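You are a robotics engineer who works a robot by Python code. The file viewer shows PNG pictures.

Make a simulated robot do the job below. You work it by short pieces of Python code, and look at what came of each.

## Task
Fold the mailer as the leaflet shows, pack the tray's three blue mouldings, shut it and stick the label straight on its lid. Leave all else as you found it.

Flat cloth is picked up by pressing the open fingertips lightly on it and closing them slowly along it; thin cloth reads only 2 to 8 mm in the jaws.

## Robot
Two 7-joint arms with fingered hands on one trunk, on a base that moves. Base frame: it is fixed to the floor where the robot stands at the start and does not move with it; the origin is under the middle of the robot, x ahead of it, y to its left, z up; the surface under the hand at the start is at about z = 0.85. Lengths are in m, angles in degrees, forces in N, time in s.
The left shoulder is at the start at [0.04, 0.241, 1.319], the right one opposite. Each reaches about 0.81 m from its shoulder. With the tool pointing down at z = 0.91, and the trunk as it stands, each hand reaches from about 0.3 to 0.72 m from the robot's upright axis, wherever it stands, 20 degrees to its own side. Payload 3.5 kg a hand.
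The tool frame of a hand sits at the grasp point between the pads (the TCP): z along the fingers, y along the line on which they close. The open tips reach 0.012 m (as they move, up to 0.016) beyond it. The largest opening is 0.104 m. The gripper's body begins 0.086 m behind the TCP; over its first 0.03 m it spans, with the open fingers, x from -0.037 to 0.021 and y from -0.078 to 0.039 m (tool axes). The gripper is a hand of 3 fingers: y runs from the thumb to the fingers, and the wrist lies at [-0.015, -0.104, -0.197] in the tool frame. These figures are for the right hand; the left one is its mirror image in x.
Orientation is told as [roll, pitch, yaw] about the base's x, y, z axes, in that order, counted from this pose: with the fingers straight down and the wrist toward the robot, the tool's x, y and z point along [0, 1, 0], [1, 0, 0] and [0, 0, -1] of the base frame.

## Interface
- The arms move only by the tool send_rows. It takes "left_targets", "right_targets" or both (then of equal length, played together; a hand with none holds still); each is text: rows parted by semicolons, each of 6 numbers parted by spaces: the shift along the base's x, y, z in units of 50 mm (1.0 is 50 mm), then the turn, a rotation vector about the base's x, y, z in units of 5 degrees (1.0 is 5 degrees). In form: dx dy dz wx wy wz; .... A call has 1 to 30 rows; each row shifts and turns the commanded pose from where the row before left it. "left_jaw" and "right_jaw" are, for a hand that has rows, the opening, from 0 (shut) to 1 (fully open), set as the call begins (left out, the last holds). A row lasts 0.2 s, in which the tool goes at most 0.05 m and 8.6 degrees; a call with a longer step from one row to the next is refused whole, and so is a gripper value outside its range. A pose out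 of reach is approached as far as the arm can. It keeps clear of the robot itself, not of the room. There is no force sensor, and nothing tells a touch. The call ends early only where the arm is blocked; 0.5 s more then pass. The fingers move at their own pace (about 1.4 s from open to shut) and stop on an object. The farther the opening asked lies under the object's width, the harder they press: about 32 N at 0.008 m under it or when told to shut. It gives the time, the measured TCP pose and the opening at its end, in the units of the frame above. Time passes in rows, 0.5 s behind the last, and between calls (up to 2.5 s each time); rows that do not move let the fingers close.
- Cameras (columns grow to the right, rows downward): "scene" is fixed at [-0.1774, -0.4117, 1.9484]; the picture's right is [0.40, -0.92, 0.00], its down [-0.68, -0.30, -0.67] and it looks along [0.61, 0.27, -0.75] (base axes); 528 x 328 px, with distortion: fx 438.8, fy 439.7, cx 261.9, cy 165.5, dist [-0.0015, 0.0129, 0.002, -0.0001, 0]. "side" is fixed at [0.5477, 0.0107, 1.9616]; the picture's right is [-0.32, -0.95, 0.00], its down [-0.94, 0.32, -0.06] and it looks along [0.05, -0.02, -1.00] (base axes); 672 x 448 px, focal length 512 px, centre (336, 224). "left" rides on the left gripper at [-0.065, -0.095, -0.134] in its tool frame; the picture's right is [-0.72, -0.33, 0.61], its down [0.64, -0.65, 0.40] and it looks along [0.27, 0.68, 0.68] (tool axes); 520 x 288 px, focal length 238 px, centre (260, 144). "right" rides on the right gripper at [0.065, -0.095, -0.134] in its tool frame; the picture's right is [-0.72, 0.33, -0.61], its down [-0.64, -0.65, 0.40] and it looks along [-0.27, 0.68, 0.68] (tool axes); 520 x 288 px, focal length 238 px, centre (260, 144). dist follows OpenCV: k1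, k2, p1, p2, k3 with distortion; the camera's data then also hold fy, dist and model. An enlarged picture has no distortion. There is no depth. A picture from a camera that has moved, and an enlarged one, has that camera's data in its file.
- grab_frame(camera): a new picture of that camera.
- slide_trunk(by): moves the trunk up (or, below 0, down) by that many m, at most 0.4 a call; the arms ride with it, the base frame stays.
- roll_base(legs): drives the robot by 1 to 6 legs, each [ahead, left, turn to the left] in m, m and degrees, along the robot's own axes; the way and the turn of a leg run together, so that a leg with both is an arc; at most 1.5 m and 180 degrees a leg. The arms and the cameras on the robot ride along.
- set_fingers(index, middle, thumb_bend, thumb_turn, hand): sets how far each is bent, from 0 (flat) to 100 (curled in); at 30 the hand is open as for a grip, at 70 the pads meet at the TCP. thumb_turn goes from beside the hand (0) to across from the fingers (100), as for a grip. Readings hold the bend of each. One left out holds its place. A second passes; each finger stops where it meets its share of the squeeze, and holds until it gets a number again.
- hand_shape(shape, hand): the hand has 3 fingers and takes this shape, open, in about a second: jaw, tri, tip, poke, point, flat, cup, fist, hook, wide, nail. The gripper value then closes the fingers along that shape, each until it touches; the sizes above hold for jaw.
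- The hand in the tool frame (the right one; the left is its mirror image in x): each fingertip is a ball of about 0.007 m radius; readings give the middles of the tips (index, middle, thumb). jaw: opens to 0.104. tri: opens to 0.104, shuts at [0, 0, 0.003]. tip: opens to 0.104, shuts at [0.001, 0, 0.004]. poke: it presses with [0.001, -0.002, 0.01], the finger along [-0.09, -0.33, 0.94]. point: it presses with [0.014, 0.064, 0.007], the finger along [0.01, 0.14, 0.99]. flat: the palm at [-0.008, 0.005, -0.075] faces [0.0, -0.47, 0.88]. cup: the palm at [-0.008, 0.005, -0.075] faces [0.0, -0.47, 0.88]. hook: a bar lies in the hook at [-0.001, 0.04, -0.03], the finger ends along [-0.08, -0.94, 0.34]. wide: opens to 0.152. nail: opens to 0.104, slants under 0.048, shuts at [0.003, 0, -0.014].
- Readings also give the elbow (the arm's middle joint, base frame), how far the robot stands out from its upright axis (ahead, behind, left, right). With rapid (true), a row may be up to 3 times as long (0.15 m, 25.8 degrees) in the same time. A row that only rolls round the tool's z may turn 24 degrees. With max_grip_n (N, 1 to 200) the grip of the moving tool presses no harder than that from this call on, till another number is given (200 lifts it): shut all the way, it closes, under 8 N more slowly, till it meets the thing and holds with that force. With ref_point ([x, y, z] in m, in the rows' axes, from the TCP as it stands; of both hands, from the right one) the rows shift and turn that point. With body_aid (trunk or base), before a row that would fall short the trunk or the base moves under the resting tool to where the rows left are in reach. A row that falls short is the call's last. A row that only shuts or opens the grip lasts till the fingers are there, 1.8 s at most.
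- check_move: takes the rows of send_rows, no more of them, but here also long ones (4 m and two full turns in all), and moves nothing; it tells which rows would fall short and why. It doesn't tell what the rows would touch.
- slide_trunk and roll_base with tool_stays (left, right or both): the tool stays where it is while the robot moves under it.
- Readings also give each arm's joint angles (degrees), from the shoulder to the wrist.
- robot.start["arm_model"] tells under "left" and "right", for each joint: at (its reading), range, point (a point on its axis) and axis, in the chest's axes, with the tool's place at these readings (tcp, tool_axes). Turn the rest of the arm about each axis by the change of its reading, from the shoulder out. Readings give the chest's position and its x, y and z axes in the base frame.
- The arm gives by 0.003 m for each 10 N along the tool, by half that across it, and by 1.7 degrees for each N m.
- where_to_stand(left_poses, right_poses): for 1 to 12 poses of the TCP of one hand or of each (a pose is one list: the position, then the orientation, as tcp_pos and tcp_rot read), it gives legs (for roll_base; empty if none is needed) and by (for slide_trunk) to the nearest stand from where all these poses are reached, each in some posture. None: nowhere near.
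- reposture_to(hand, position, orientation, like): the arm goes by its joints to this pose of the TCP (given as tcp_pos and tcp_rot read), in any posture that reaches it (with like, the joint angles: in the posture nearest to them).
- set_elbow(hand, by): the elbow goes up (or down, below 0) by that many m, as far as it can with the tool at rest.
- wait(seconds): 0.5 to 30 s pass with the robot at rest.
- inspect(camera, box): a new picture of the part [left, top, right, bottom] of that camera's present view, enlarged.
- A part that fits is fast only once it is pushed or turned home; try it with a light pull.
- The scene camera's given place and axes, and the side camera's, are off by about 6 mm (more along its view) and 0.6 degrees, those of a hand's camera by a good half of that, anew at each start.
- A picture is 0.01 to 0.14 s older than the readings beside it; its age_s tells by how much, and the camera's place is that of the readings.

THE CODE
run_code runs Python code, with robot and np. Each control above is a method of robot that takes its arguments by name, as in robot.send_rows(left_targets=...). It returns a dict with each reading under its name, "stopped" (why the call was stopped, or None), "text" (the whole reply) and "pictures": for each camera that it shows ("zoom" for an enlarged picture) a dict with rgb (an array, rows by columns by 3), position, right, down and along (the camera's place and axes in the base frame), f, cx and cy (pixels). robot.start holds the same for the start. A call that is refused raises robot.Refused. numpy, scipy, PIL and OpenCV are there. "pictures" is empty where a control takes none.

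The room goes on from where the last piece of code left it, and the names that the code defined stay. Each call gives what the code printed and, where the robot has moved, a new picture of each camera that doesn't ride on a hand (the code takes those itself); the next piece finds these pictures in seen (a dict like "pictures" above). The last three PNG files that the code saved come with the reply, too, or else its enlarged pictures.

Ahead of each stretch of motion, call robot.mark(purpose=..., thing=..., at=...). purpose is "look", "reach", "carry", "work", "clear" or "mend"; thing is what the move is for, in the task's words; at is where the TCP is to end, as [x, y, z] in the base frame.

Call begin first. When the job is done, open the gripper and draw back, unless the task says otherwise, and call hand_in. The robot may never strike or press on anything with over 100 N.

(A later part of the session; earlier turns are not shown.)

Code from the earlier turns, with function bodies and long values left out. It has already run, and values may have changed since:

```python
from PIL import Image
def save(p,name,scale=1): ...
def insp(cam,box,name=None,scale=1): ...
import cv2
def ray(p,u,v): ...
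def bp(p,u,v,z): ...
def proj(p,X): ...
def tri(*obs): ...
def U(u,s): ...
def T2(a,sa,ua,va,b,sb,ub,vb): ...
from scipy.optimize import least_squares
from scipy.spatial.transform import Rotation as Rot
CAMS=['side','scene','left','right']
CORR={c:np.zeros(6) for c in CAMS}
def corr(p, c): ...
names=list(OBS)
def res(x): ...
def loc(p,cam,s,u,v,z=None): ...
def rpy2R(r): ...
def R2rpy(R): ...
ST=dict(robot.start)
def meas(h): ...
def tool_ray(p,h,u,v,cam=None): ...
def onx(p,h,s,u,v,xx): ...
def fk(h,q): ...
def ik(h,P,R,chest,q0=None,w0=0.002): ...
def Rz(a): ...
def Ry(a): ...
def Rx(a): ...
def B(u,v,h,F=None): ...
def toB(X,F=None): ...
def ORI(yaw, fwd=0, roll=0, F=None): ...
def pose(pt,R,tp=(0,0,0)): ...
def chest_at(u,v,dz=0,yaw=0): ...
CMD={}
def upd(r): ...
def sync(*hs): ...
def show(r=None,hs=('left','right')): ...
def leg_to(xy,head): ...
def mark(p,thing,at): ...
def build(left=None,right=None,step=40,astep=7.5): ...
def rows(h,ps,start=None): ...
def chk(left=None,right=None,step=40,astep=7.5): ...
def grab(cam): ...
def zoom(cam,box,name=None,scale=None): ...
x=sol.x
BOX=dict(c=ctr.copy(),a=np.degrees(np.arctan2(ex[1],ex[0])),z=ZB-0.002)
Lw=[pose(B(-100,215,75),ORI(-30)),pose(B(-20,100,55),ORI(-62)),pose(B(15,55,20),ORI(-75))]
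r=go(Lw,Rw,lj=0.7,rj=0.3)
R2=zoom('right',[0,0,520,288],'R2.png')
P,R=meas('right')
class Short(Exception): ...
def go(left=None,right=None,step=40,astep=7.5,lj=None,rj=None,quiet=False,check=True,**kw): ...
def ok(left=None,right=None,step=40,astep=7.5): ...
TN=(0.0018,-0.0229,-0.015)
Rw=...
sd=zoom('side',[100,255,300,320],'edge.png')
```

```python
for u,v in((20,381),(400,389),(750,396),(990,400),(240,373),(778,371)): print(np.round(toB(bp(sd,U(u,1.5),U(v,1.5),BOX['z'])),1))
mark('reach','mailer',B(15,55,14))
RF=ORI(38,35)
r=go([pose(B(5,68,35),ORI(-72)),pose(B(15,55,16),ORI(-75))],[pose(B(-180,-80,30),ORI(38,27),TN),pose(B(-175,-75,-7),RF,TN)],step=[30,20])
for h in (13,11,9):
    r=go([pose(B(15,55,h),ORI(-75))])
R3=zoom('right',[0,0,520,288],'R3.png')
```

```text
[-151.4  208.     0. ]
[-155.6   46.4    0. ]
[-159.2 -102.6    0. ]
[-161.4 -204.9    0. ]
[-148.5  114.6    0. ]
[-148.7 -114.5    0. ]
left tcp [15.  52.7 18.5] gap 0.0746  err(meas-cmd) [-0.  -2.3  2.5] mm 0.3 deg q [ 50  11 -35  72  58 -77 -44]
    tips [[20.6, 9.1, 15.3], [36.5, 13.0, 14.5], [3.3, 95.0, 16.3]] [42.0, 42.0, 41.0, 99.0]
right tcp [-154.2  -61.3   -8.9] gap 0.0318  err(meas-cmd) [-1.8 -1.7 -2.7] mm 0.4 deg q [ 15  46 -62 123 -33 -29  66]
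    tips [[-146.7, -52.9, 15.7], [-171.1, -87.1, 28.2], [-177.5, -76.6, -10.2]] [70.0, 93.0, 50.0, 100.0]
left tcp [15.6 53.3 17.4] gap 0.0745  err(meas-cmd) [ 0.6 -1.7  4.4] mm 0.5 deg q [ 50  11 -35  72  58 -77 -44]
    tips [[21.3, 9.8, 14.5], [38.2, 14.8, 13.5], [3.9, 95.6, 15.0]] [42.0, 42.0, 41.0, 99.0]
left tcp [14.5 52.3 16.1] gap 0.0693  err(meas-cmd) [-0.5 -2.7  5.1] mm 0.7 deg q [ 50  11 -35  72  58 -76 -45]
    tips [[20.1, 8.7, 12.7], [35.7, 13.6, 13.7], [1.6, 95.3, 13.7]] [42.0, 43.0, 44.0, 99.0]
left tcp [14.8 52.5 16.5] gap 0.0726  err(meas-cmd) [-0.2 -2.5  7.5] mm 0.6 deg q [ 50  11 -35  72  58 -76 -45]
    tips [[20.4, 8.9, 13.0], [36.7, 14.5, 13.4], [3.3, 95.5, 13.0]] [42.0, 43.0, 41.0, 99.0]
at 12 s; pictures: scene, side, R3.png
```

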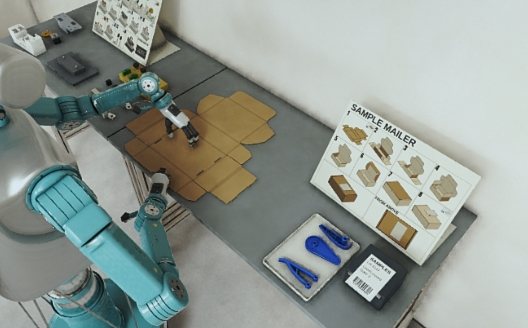

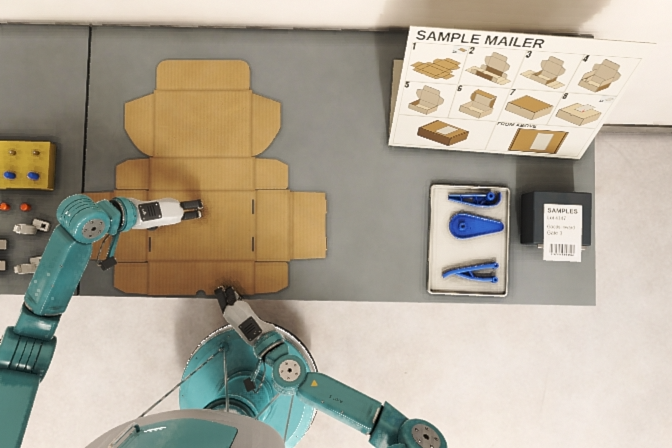

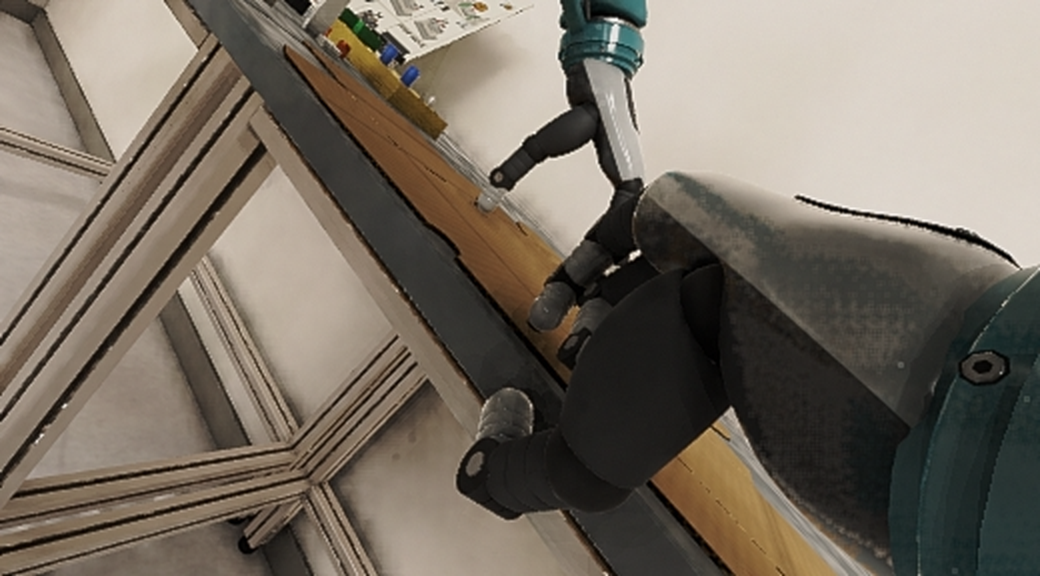

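```python
res0=res
def res1(x): return np.r_[res0(x),(x[24]-0.853)/0.0004]
sol=least_squares(res1,x);x=sol.x;print(sol.cost)
for i,c in enumerate(CAMS): CORR[c]=x[6*i:6*i+6];print(c,np.round(x[6*i:6*i+3]*1000,1),np.round(np.degrees(x[6*i+3:6*i+6]),2))
PT={n:x[25+2*i:27+2*i] for i,n in enumerate(names)};ZB=0.853
ctr=(PT['RSN']+PT['RSF']+PT['LSF']+PT['LSN'])/4
ey=(PT['LIF']+PT['LIN']-PT['RIF']-PT['RIN']);ey/=np.linalg.norm(ey);ex=np.array([ey[1],-ey[0]])
print(ctr,np.degrees(np.arctan2(ex[1],ex[0])),np.linalg.norm(PT['LSF']-PT['RSF']),np.linalg.norm(PT['LIF']-PT['RIF']))
BOX=dict(c=ctr.copy(),a=np.degrees(np.arctan2(ex[1],ex[0])),z=0.8505);W0=dict(BOX)
def rel(h,du=0,dv=0,dh=0,base=None):
    b=base or CMD[h];return (b[0]+Rz(BOX['a'])@np.array([du,dv,dh])/1000,b[1])
sync('right');show()
mark('work','mailer',rel('left',-33)[0])
r=go([rel('left',-33)],[rel('right',4,0,3)],step=9)
sd=zoom('side',[60,45,350,330],'s.png')
R3=zoom('right',[0,0,520,288],'R3.png')
```

```text
14.252568531348192
side [-0.5  0.   2.8] [-0.09  0.29 -0.29]
scene [-1.3  1.3  1.9] [ 0.51 -0.24 -0.25]
left [-2.6 -2.  -1.7] [ 0.35 -0.24  0.06]
right [ 1.4  1.9 -4. ] [-0.1  -0.01  0.07]
[0.69157475 0.26313856] -18.339019379069384 0.2217832902034959 0.5335896648252619
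left tcp [15.4 52.5 13.5] gap 0.0726  err(meas-cmd) [-0.2 -2.5  7.5] mm 0.6 deg q [ 50  11 -35  72  58 -76 -45]
    tips [[21.0, 8.9, 10.0], [37.3, 14.5, 10.4], [3.9, 95.4, 10.0]] [42.0, 43.0, 41.0, 99.0]
right tcp [-155.5  -60.2  -12.1] gap 0.0318  err(meas-cmd) [0. 0. 0.] mm 0.0 deg q [ 15  45 -62 123 -33 -29  66]
    tips [[-148.1, -51.9, 12.5], [-172.5, -86.0, 25.0], [-178.9, -75.5, -13.5]] [70.0, 93.0, 50.0, 100.0]
left tcp [-16.3  54.2  15.5] gap 0.0633  err(meas-cmd) [ 1.1 -0.7  9.5] mm 0.6 deg q [ 45  14 -35  83  56 -78 -39]
    tips [[-12.8, 16.6, 12.4], [4.7, 17.2, 11.8], [-23.9, 90.9, 13.1]] [47.0, 44.0, 46.0, 100.0]
right tcp [-151.1  -60.3   -8.3] gap 0.0318  err(meas-cmd) [ 0.5 -0.1  0.8] mm 0.0 deg q [ 16  46 -62 123 -32 -30  66]
    tips [[-143.6, -52.0, 16.3], [-168.0, -86.1, 28.8], [-174.4, -75.6, -9.7]] [70.0, 93.0, 50.0, 100.0]
at 13 s; pictures: scene, side, s.png, R3.png
```

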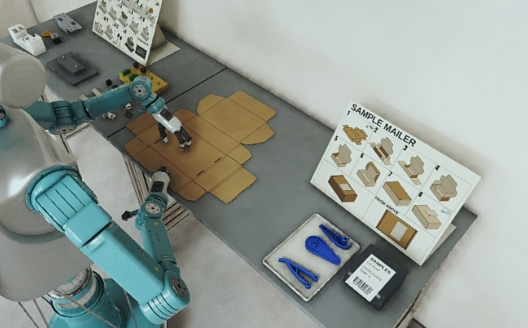

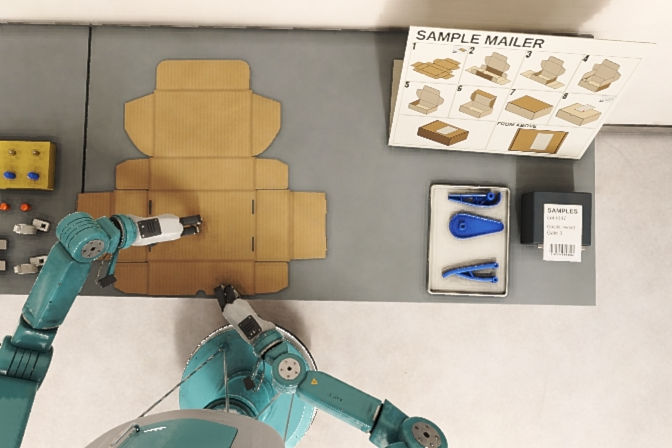

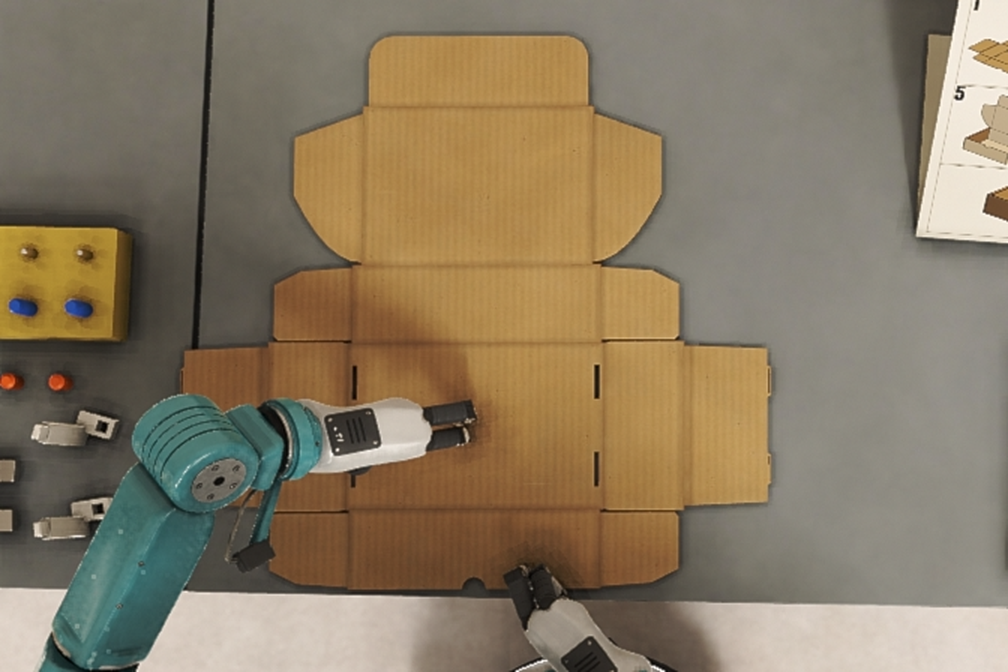

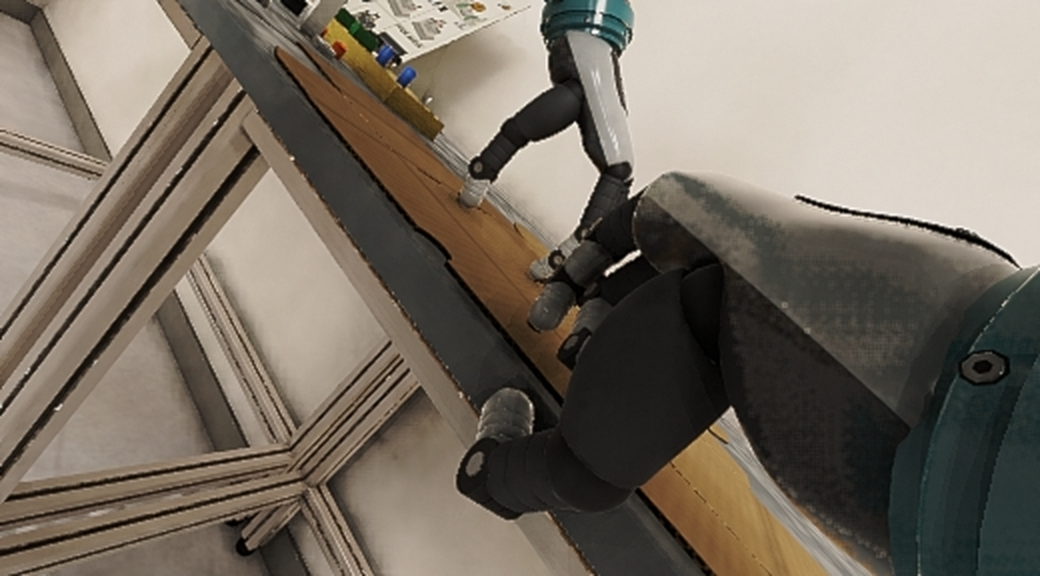

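```python
_=zoom('right',[215,70,305,150],'a.png')
_=zoom('left',[215,110,345,280],'b.png')
_=zoom('scene',[140,105,210,160],'c.png')
```

```text
at 13 s; pictures: a.png, b.png, c.png
```

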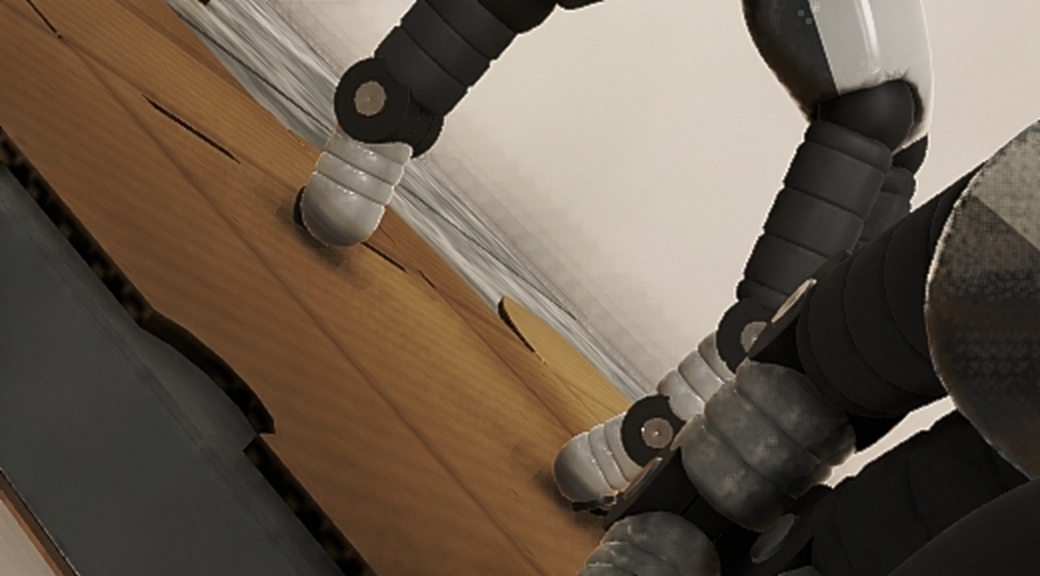

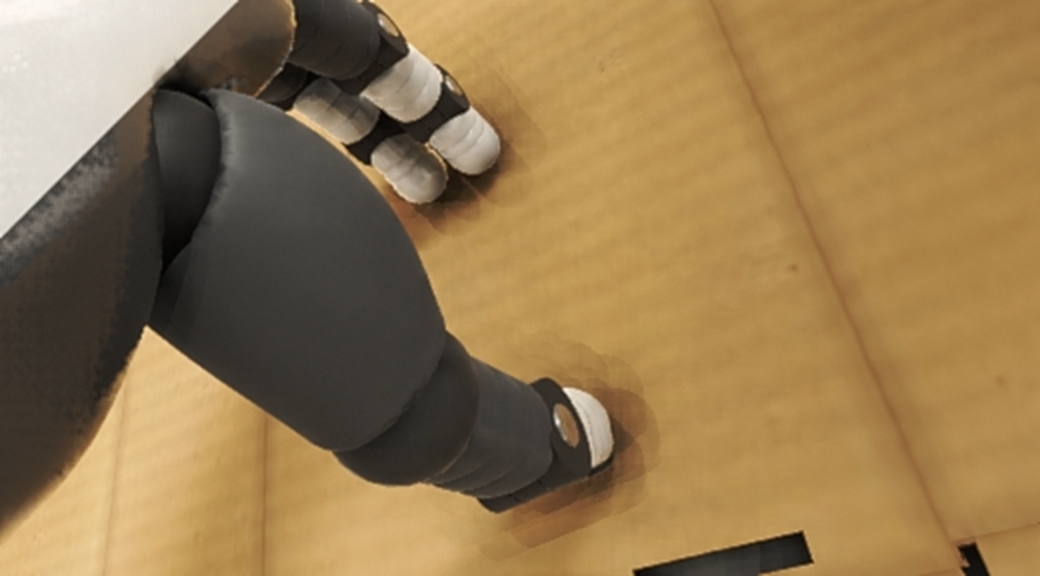

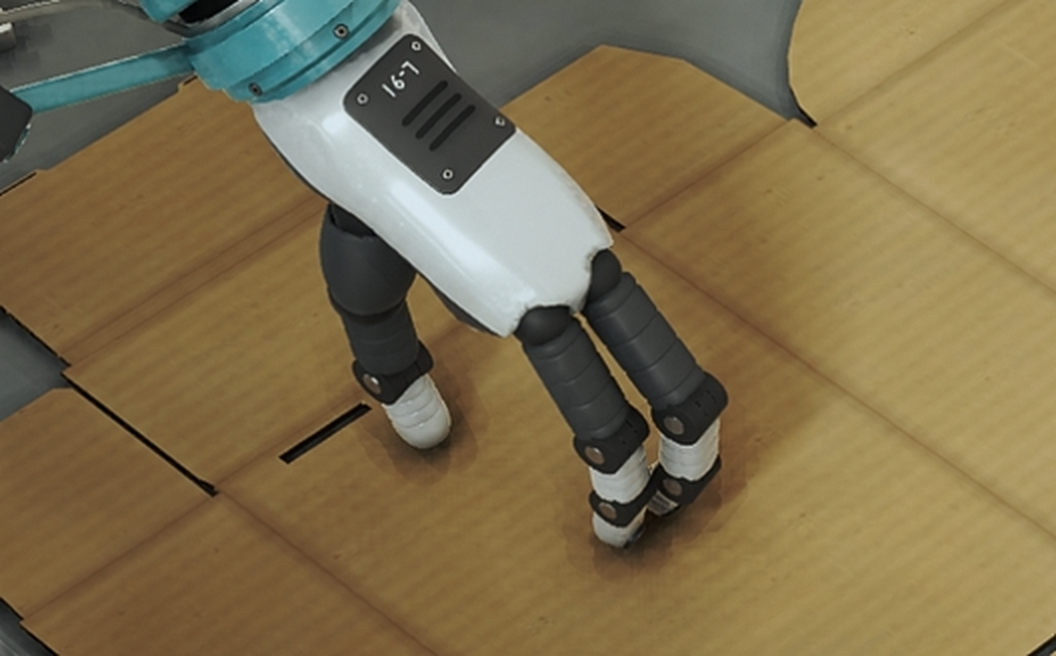

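```python
mark('reach','mailer front wall',pose(B(-161,-75,9),ORI(38,14),TN)[0])
RF=ORI(38,14)
r=go([rel('left',20,0,3),rel('left',38,0,3)],[pose(B(-172,-76,14),ORI(38,26),TN),pose(B(-161,-75,14),RF,TN)],step=20)
a=zoom('right',[205,150,315,240],'a.png')
P,R=meas('right');tip=P+R@np.array(ST['right_fingertips'][2])
print(proj(a,tip)*2,[proj(a,B(-148.7,v,h))*2 for v in(-50,-75) for h in (0,2.5)])
```

```text
left tcp [19.  53.4 13.5] gap 0.0708  err(meas-cmd) [-1.6 -1.5  4.5] mm 0.4 deg q [ 51  11 -35  70  58 -76 -46]
    tips [[24.6, 10.5, 10.3], [39.6, 14.6, 10.9], [7.1, 96.0, 10.6]] [43.0, 43.0, 43.0, 99.0]
right tcp [-139.7  -58.4    7.2] gap 0.0318  err(meas-cmd) [-0.2  2.1  2.2] mm 0.3 deg q [ 41  44 -73 127   9 -54  48]
    tips [[-126.1, -45.2, 26.5], [-144.9, -75.3, 52.1], [-162.0, -73.0, 15.6]] [70.0, 93.0, 50.0, 100.0]
[449.29120391 339.16748876] [array([342.2618481 , 189.59474199]), array([355.6566588, 179.1733709]), array([439.54567743, 388.01982524]), array([454.2558914 , 378.59702742])]
at 14 s; pictures: scene, side, a.png
```

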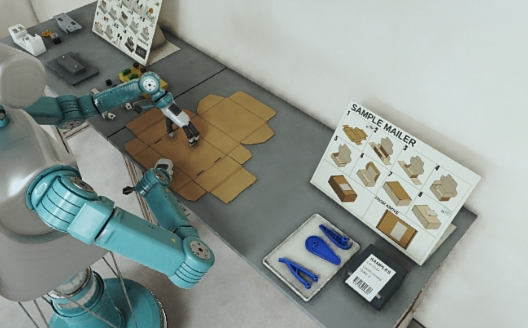

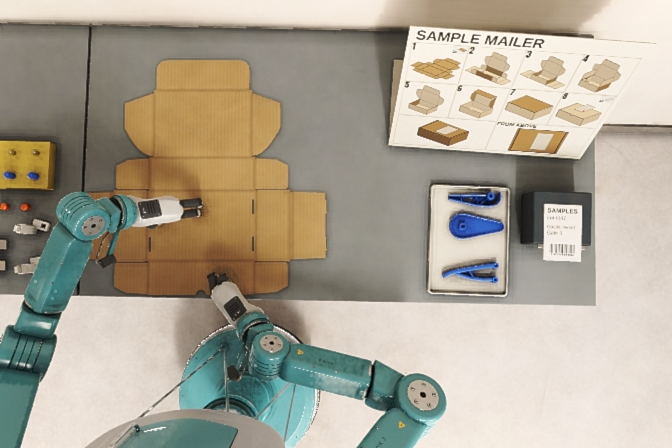

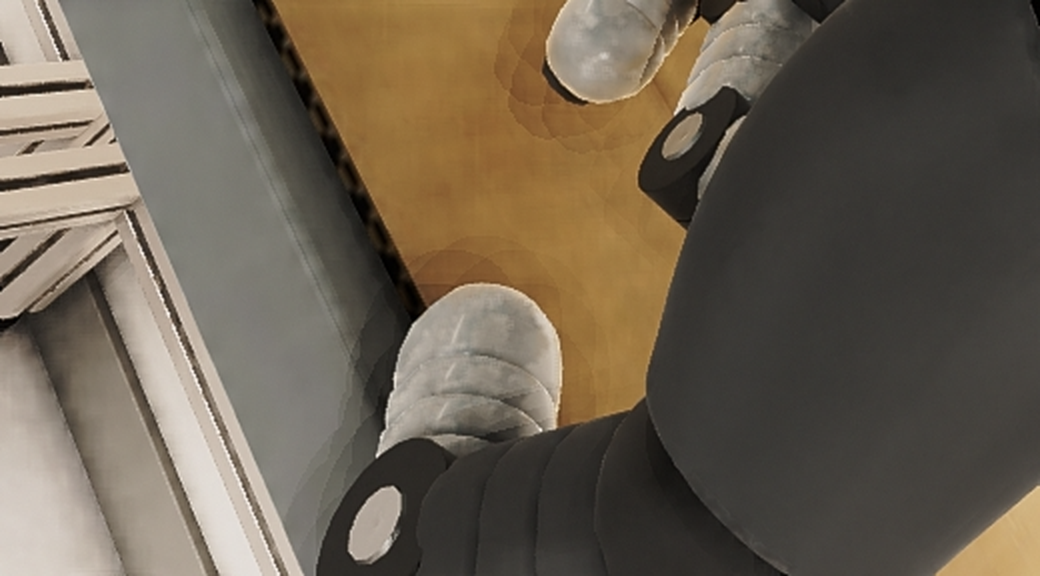

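```python
mark('work','mailer front wall',rel('right',8,0,-8)[0])
r=go(None,[rel('right',0.5,0,-8)],step=6)
r=go(None,[rel('right',8,0,0)],step=4)
a=zoom('right',[205,150,315,240],'a.png')
b=zoom('left',[330,0,520,130],'b.png')
```

```text
right tcp [-138.3  -60.    -1.6] gap 0.0322  err(meas-cmd) [0.7 0.5 1.4] mm 0.3 deg q [ 40  44 -73 126   8 -53  48]
    tips [[-124.7, -46.8, 17.7], [-143.6, -76.9, 43.3], [-160.5, -75.4, 7.0]] [70.0, 93.0, 50.0, 100.0]
right tcp [-133.1  -60.2   -1.2] gap 0.0324  err(meas-cmd) [-2.1  0.3  1.8] mm 0.3 deg q [ 41  43 -73 125  10 -52  48]
    tips [[-119.3, -47.0, 17.9], [-138.0, -77.0, 43.7], [-155.3, -74.9, 7.4]] [70.0, 93.0, 50.0, 100.0]
at 16 s; pictures: scene, side, a.png, b.png
```

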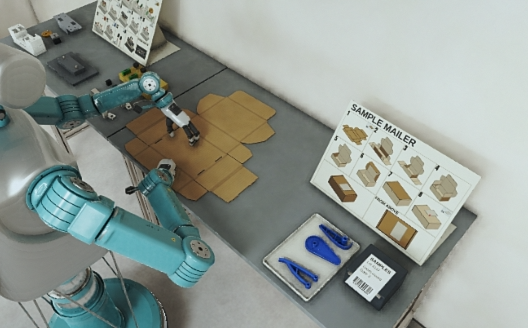

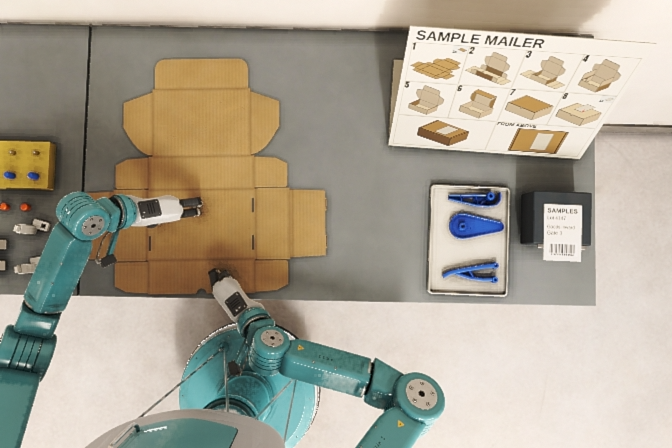

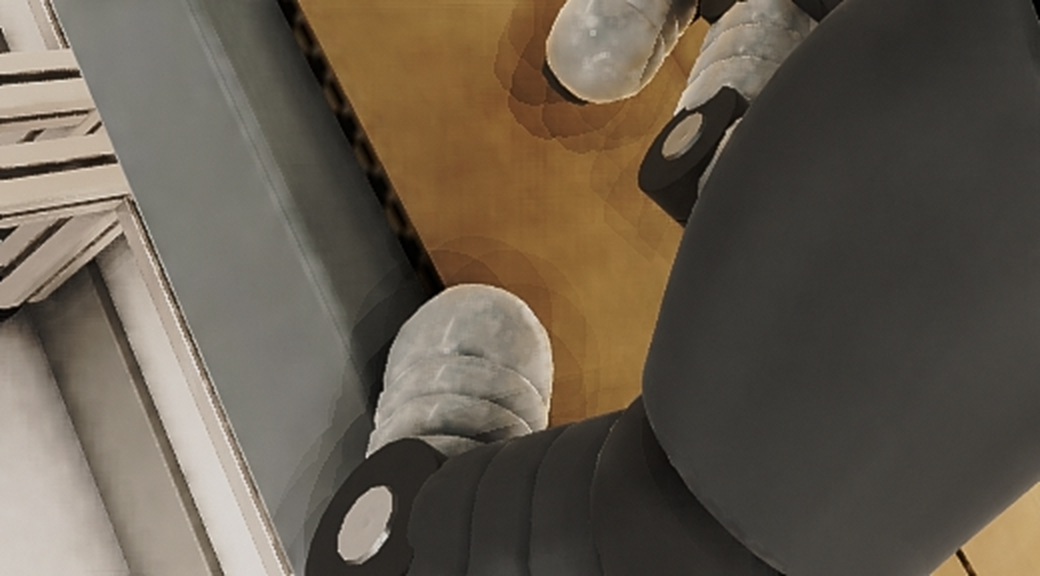

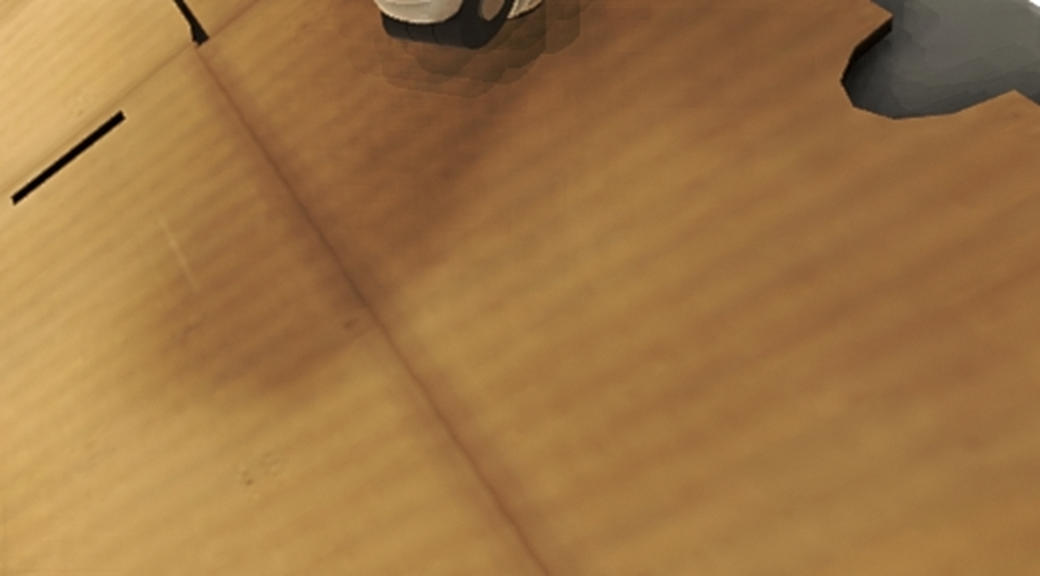

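```python
TK=2.4
def mir(P): return [(u,-v) for u,v in P]
PAN={}
def addp(n,par,h0,h1,poly): PAN[n]=dict(par=par,h0=np.array(h0,float),h1=np.array(h1,float),poly=np.array(poly,float))
addp('base',None,(0,0),(1,0),[(-76.5,-117.6),(76.5,-117.6),(76.5,117.6),(-76.5,117.6)])
addp('F','base',(-76.5,0),(-76.5,1),[(-76.5,-114.7),(-148.6,-114.7),(-148.6,-11),(-141,-7.5),(-138,0),(-141,7.5),(-148.6,11),(-148.6,114.7),(-76.5,114.7)])
addp('K','base',(76.5,0),(76.5,-1),[(76.5,-114.7),(149,-114.7),(149,114.7),(76.5,114.7)])
addp('lid','K',(149,0),(149,-1),[(149,-106.8),(298,-106.8),(298,106.8),(149,106.8)])
addp('T','lid',(298,0),(298,-1),[(298,-102),(345,-102),(359,-96),(364.5,-82),(364.5,82),(359,96),(345,102),(298,102)])
for s,n in((1,'L'),(-1,'R')):
    m=(lambda P:P) if s>0 else mir
    addp('Fe'+n,'F',(0,s*114.7),(s,s*114.7),m([(-79.5,114.7),(-79.5,183),(-83,186.4),(-131.3,186.4),(-143.4,162.6),(-146.5,114.7)]))
    addp('Ke'+n,'K',(0,s*114.7),(s,s*114.7),m([(79.5,114.7),(79.5,183),(83,186.4),(131.3,186.4),(143.4,162.6),(146.5,114.7)]))
    addp('O'+n,'base',(0,s*117.6),(s,s*117.6),m([(-77.5,117.6),(-77.5,190.8),(77.5,190.8),(77.5,117.6)]))
    addp('S'+n,'O'+n,(0,s*190.8),(s,s*190.8),m([(-73.2,190.8),(-73.2,197.2),(73.2,197.2),(73.2,190.8)]))
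    addp('I'+n,'S'+n,(0,s*197.2),(s,s*197.2),m([(-73.2,197.2),(-70.7,267.7),(-54,267.7),(-51.5,271),(-28,271),(-26,267.7),(26,267.7),(28,271),(51.5,271),(54,267.7),(70.7,267.7),(73.2,197.2)]))
    addp('D'+n,'lid',(0,s*106.8),(s,s*106.8),m([(151.5,106.8),(156,123),(171.5,143),(213.8,170),(269,170),(291.3,106.8)]))
ANG={n:0.0 for n in PAN}
def xf(n,A=None):
    A=A or ANG;p=PAN[n]
    if p['par'] is None: return np.eye(3),np.zeros(3)
    R,t=xf(p['par'],A);ax=np.r_[p['h1']-p['h0'],0];o=np.r_[p['h0'],TK/2]
    Ri=Rot.from_rotvec(ax*np.radians(A[n])).as_matrix()
    return R@Ri,R@(o-Ri@o)+t
def pl(n,u,v,w=0,A=None):
    R,t=xf(n,A);return R@np.array([u,v,TK/2+w])+t
def pw(n,u,v,w=0,A=None,F=None): return B(*pl(n,u,v,w,A),F)
def over(p,name,A=None,scale=None,pts=(),only=None,F=None):
    scale=scale or (1.5 if p['rgb'].shape[1]>600 else 2)
    im=np.array(Image.fromarray(p['rgb'].astype(np.uint8)).resize((int(p['rgb'].shape[1]*scale),int(p['rgb'].shape[0]*scale)),Image.LANCZOS))
    def P2(X): return tuple(int(round(a)) for a in np.clip((proj(p,X)+.5)*scale-.5,-1e4,1e4))
    def front(X): return (X-p['position'])@p['along']>0.02
    polys=[(n,PAN[n]['poly']) for n in PAN]+[('base',[(a*24.8,b*109),(a*56,b*109),(a*56,b*113.4),(a*24.8,b*113.4)]) for a in(1,-1) for b in(1,-1)]
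    for n,poly in polys:
        if only and n not in only: continue
        Q=[pw(n,u,v,TK/2,A,F) for u,v in poly]
        for a,b in zip(Q,Q[1:]+Q[:1]):
            if front(a) and front(b): cv2.line(im,P2(a),P2(b),(0,255,0),1,cv2.LINE_AA)
    for X in pts:
        if front(X): cv2.circle(im,P2(X),4,(255,0,255),1,cv2.LINE_AA)
    Image.fromarray(im).save(name)
def tips(h):
    P,R=meas(h);return [P+R@np.array(t) for t in ST[h+'_fingertips']]
def fit(obs,free=(),posefree=True,apply=True,A0=None):
    # obs: (picture, scale, px, py, panel, u, v[, w])
    A0=dict(A0 or ANG)
    def un(x):
        A=dict(A0);A.update(zip(free,x[3:]))
        return A,(dict(c=BOX['c']+x[:2]/1000,a=BOX['a']+x[2],z=BOX['z']) if posefree else BOX)
    def f(x):
        A,F=un(x);r=[]
        for o in obs:
            p,s,px,py,n,u,v=o[:7];w=o[7] if len(o)>7 else TK/2
            X=pw(n,u,v,w,A,F);d=(X-p['position'])@p['along']
            r+=list((proj(p,X)-[U(px,s),U(py,s)])*d/p['f']*1000)
        return np.r_[r,x[:3]*0.003,(x[3:]-[A0[k] for k in free])*0.003]
    s=least_squares(f,np.r_[0,0,0,[A0[k] for k in free]]);A,F=un(s.x)
    print('pose',np.round(toB(np.r_[F['c'],F['z']],W0)[:2],1),round(F['a']-W0['a'],2),{k:round(A[k],1) for k in free},'res mm',np.round(s.fun[:2*len(obs)],1))
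    if apply: ANG.update(A);BOX.update(F)
def slots(p,which=('RN','RF','LN','LF'),win=9):
    g=p['rgb'].astype(float);o=[]
    for k in which:
        u=40.4*(1 if k[1]=='F' else -1);v=111.2*(1 if k[0]=='L' else -1)
        Q=np.array([proj(p,B(u+a*(15.6+win),v+b*win*.7,TK)) for a,b in((1,1),(1,-1),(-1,-1),(-1,1))])
        m=np.zeros(g.shape[:2],np.uint8);cv2.fillPoly(m,[Q.round().astype(np.int32)],1)
        r_=g[...,0];md=np.median(r_[m>0]);w=np.clip(md*0.75-r_,0,md*0.3)*m
        if w.sum()<1: continue
        yy,xx=np.mgrid[:g.shape[0],:g.shape[1]];o.append((p,1,(w*xx).sum()/w.sum(),(w*yy).sum()/w.sum(),'base',u,v,0.6))
    return o
sd=zoom('side',[60,45,350,320])
fit(slots(sd,('RN','RF','LN')))
over(sd,'s.png',pts=tips('left')+tips('right'))
```

```text
pose [2.9 0.7] 0.61 {} res mm [ 0.1  0.   0.1 -0.1 -0.2  0. ]
at 16 s; pictures: s.png
```

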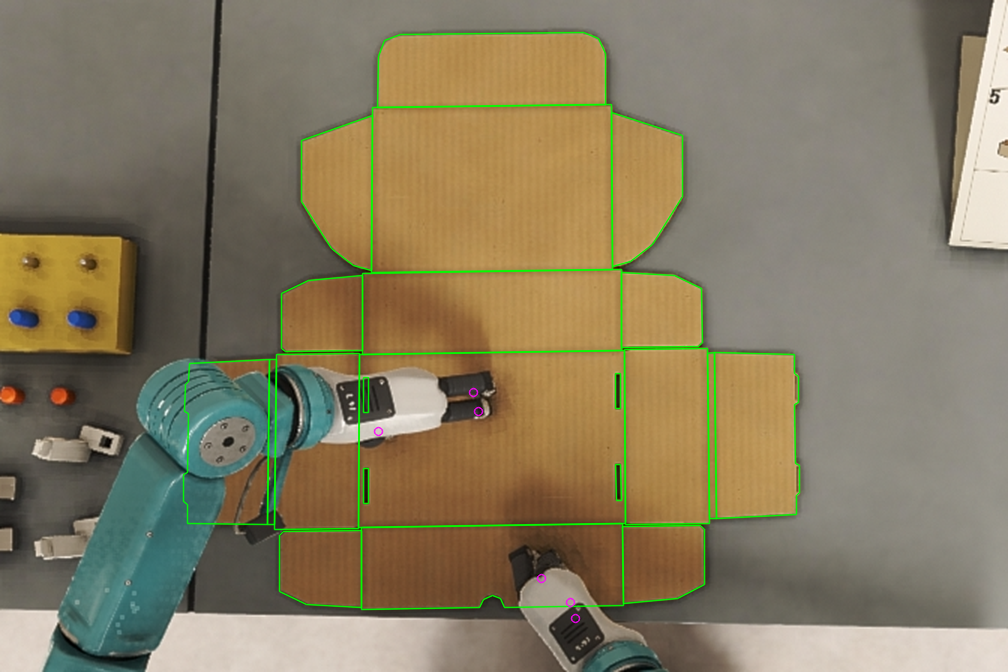

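```python
b0=CMD['right']
def arc(th,rr=72.1): return 72.1-rr*np.cos(np.radians(th)),rr*np.sin(np.radians(th))
W=[rel('right',arc(t)[0],0,arc(t)[1],b0) for t in (5,11,18,26,35,45)]
mark('work','mailer front wall',W[-1][0])
r=go(None,W,step=14)
a=zoom('right',[0,0,520,288],'a.png')
b=zoom('scene',[110,110,230,210],'b.png')
```

```text
right tcp [-113.5  -58.5   49.4] gap 0.0315  err(meas-cmd) [0.  1.4 1.4] mm 0.2 deg q [ 49  43 -71 127  20 -58  46]
    tips [[-99.7, -45.4, 68.6], [-118.8, -75.2, 94.3], [-135.7, -73.5, 57.6]] [70.0, 93.0, 50.0, 100.0]
at 17 s; pictures: scene, side, a.png, b.png
```

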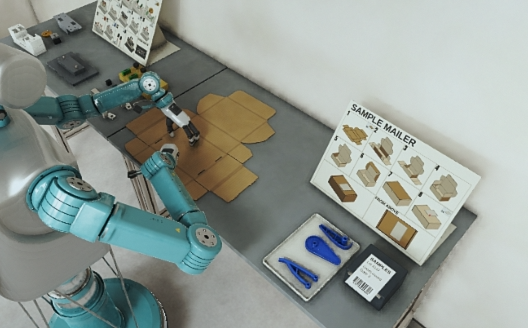

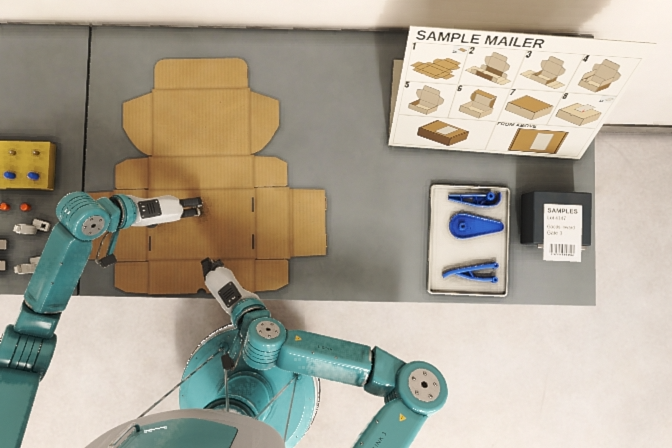

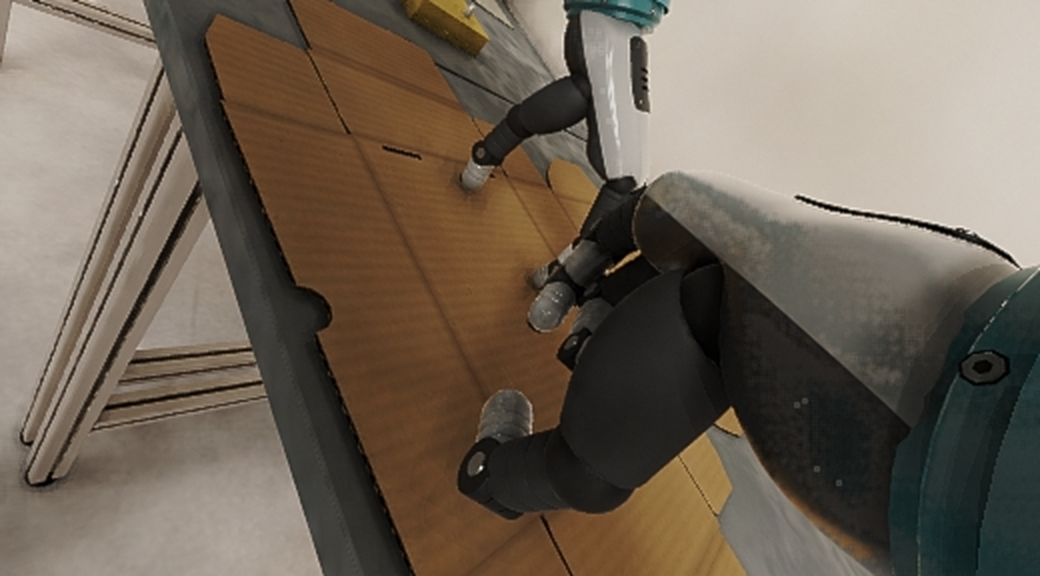

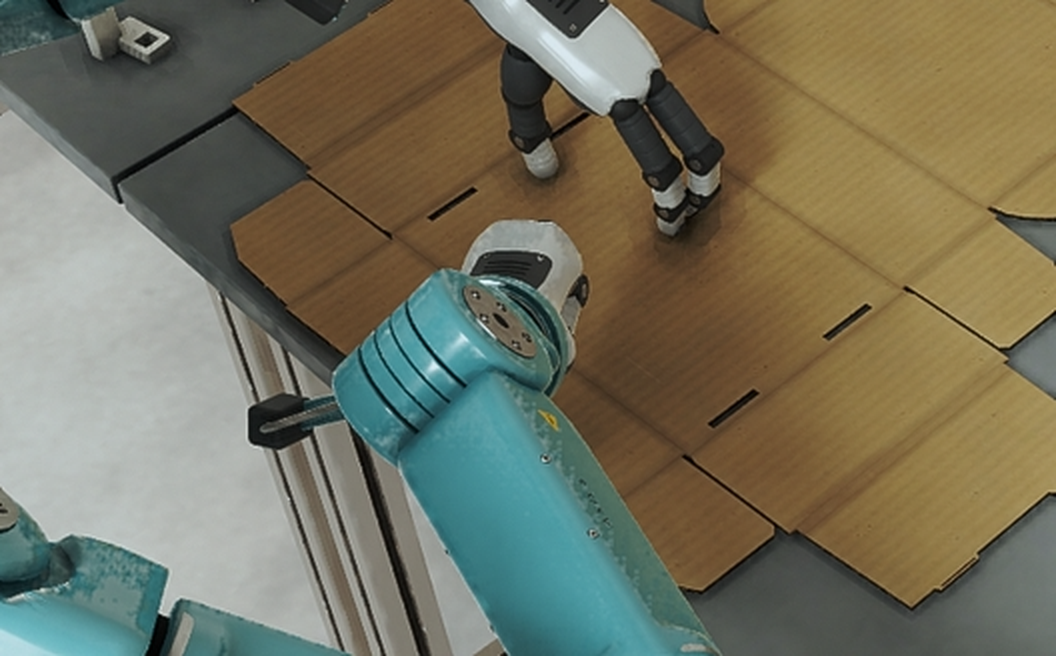

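```python
sd=zoom('side',[60,45,350,320]);fit(slots(sd,('RN','RF','LN')))
def off(h): return meas(h)[0]-CMD[h][0]
def cp(ps,o): return (ps[0]-o,ps[1])
oR=off('right');RF=ORI(38,7)
mark('mend','mailer front wall',pose(B(-163,-75,7),RF,TN)[0])
r=go(None,[cp(pose(B(-163,-75,22),RF,TN),oR),cp(pose(B(-163,-75,9),RF,TN),oR)],step=[30,8])
r=go(None,[rel('right',0,0,-4.5)],step=5)
a=zoom('right',[205,150,315,240],'a.png')
```

```text
pose [3.5 0.6] 0.59 {} res mm [-0.   0.3  0.4 -0.4 -0.4  0.1]
right tcp [-142.4  -61.6   -4.8] gap 0.0315  err(meas-cmd) [ 0.1  1.1 -0.3] mm 0.4 deg q [ 47  42 -76 124  18 -58  46]
    tips [[-127.0, -47.1, 12.0], [-143.4, -75.0, 41.5], [-163.7, -76.0, 6.5]] [70.0, 93.0, 50.0, 100.0]
right tcp [-142.4  -62.9   -5.3] gap 0.0314  err(meas-cmd) [ 0.1 -0.3  3.7] mm 0.6 deg q [ 47  42 -76 124  18 -58  46]
    tips [[-127.1, -48.5, 11.6], [-143.4, -76.6, 41.0], [-161.6, -77.4, 6.3]] [70.0, 93.0, 50.0, 100.0]
at 19 s; pictures: scene, side, a.png
```

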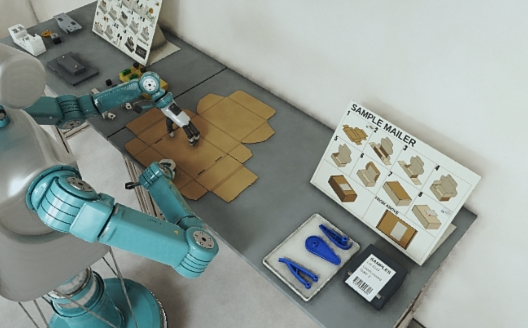

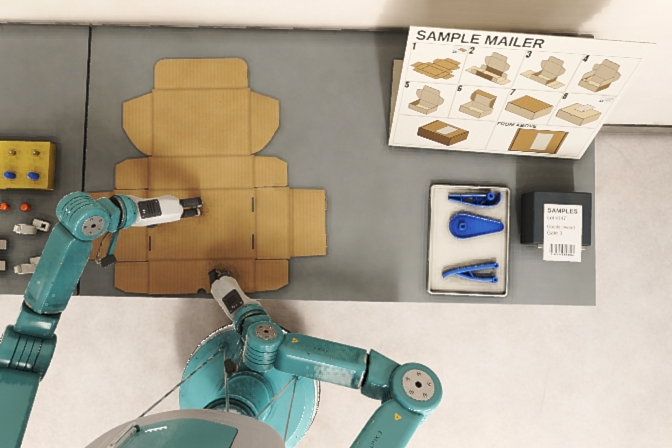

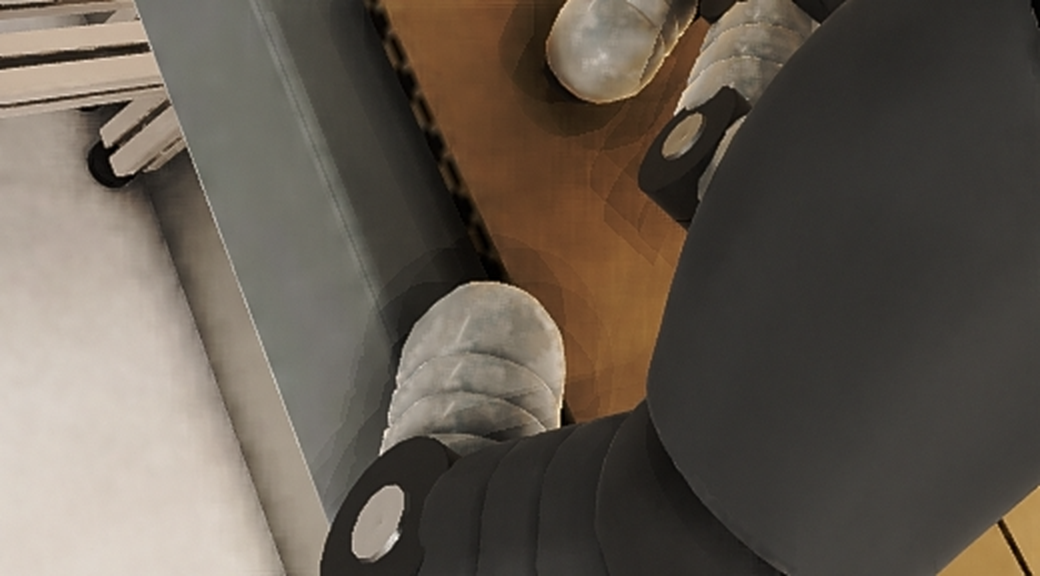

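```python
mark('work','mailer front wall',rel('right',8,0,1)[0])
a0=a
r=go([rel('left',0,0,-2)],[rel('right',3,0,1),rel('right',8,0,1)],step=3)
a=zoom('right',[205,150,315,240],'a.png')
sd=zoom('side',[60,45,350,320]);fit(slots(sd,('RN','RF','LN')))
b=zoom('right',[90,0,290,200],'b.png')
```

```text
left tcp [17.6 52.6 14.5] gap 0.0713  err(meas-cmd) [-0.1 -1.5  7.5] mm 0.6 deg q [ 51  11 -35  70  58 -76 -46]
    tips [[22.8, 9.6, 11.3], [39.7, 14.2, 11.8], [6.5, 97.0, 11.7]] [42.0, 42.0, 43.0, 99.0]
right tcp [-134.4  -59.7   -4.5] gap 0.0315  err(meas-cmd) [0.1 2.9 3.5] mm 0.3 deg q [ 48  41 -76 123  20 -58  45]
    tips [[-118.9, -45.3, 12.2], [-135.1, -73.2, 41.8], [-156.0, -73.2, 7.2]] [70.0, 93.0, 50.0, 100.0]
pose [3.4 0.6] 0.57 {} res mm [-0.   0.   0.4 -0.2 -0.4  0.2]
at 20 s; pictures: scene, side, a.png, b.png
```

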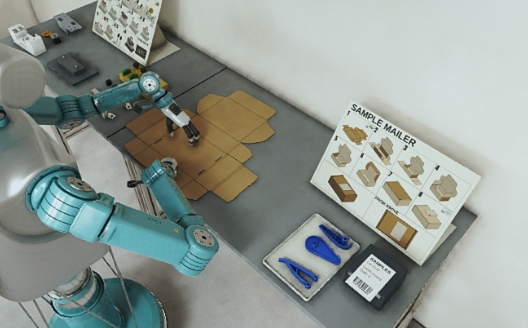

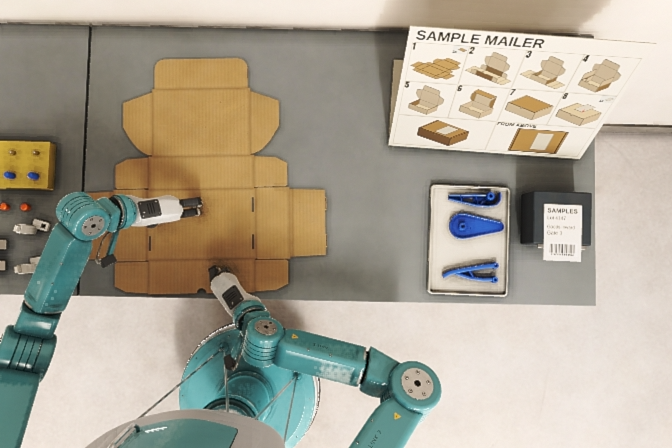

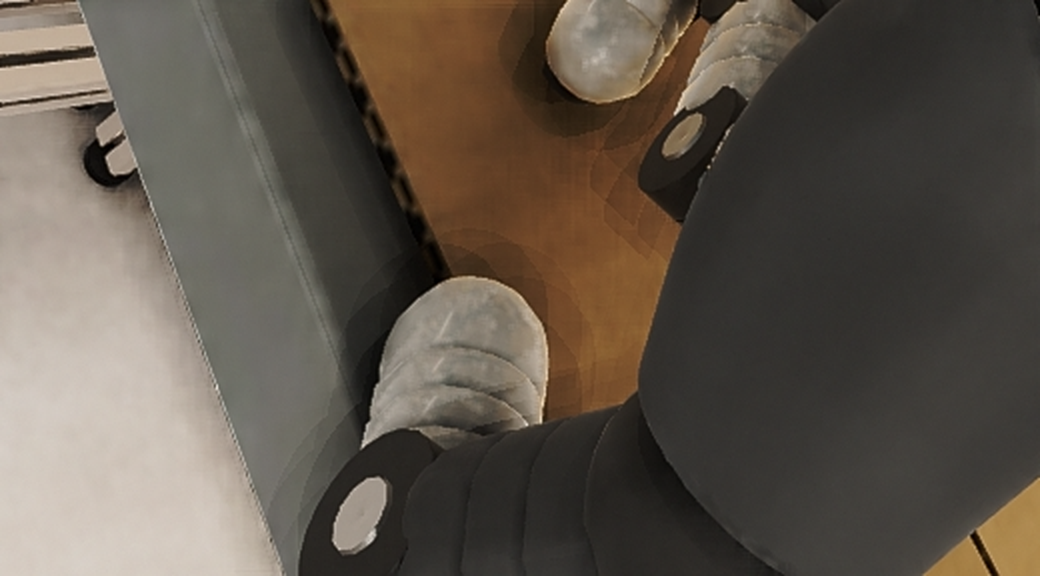

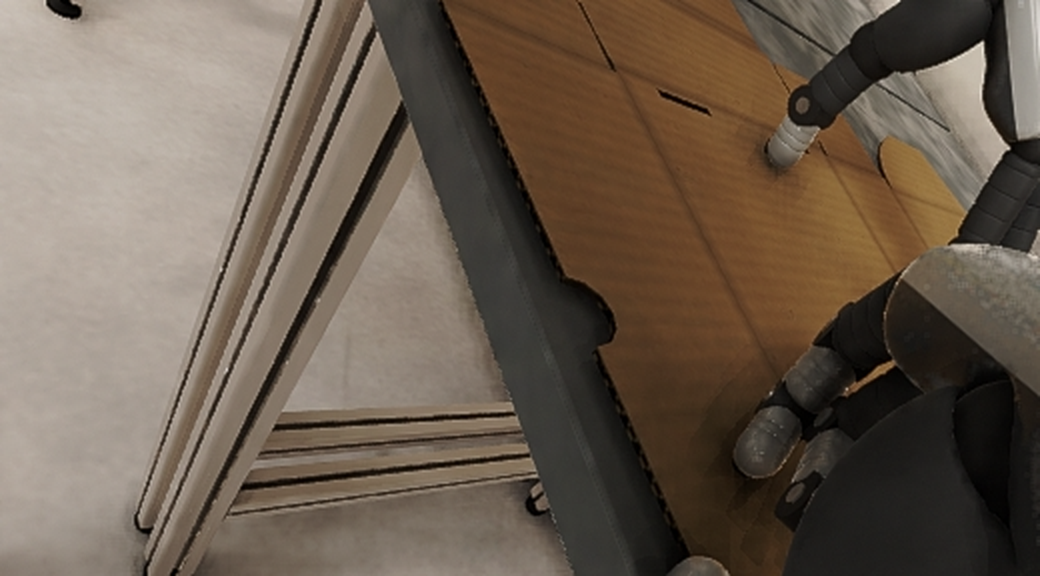

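```python
b0=rel('right',0.5,0,3)
W=[b0]+[rel('right',arc(t)[0],0,arc(t)[1],b0) for t in (5,12,20)]
r=go(None,W,step=10)
b=zoom('right',[60,0,360,288],'b.png')
```

```text
right tcp [-128.8  -61.9   20.5] gap 0.0315  err(meas-cmd) [0.8 0.8 0.9] mm 0.4 deg q [ 50  42 -74 125  24 -60  44]
    tips [[-113.4, -47.5, 37.3], [-129.7, -75.4, 66.8], [-150.7, -77.5, 31.2]] [70.0, 93.0, 50.0, 100.0]
at 22 s; pictures: scene, side, b.png
```

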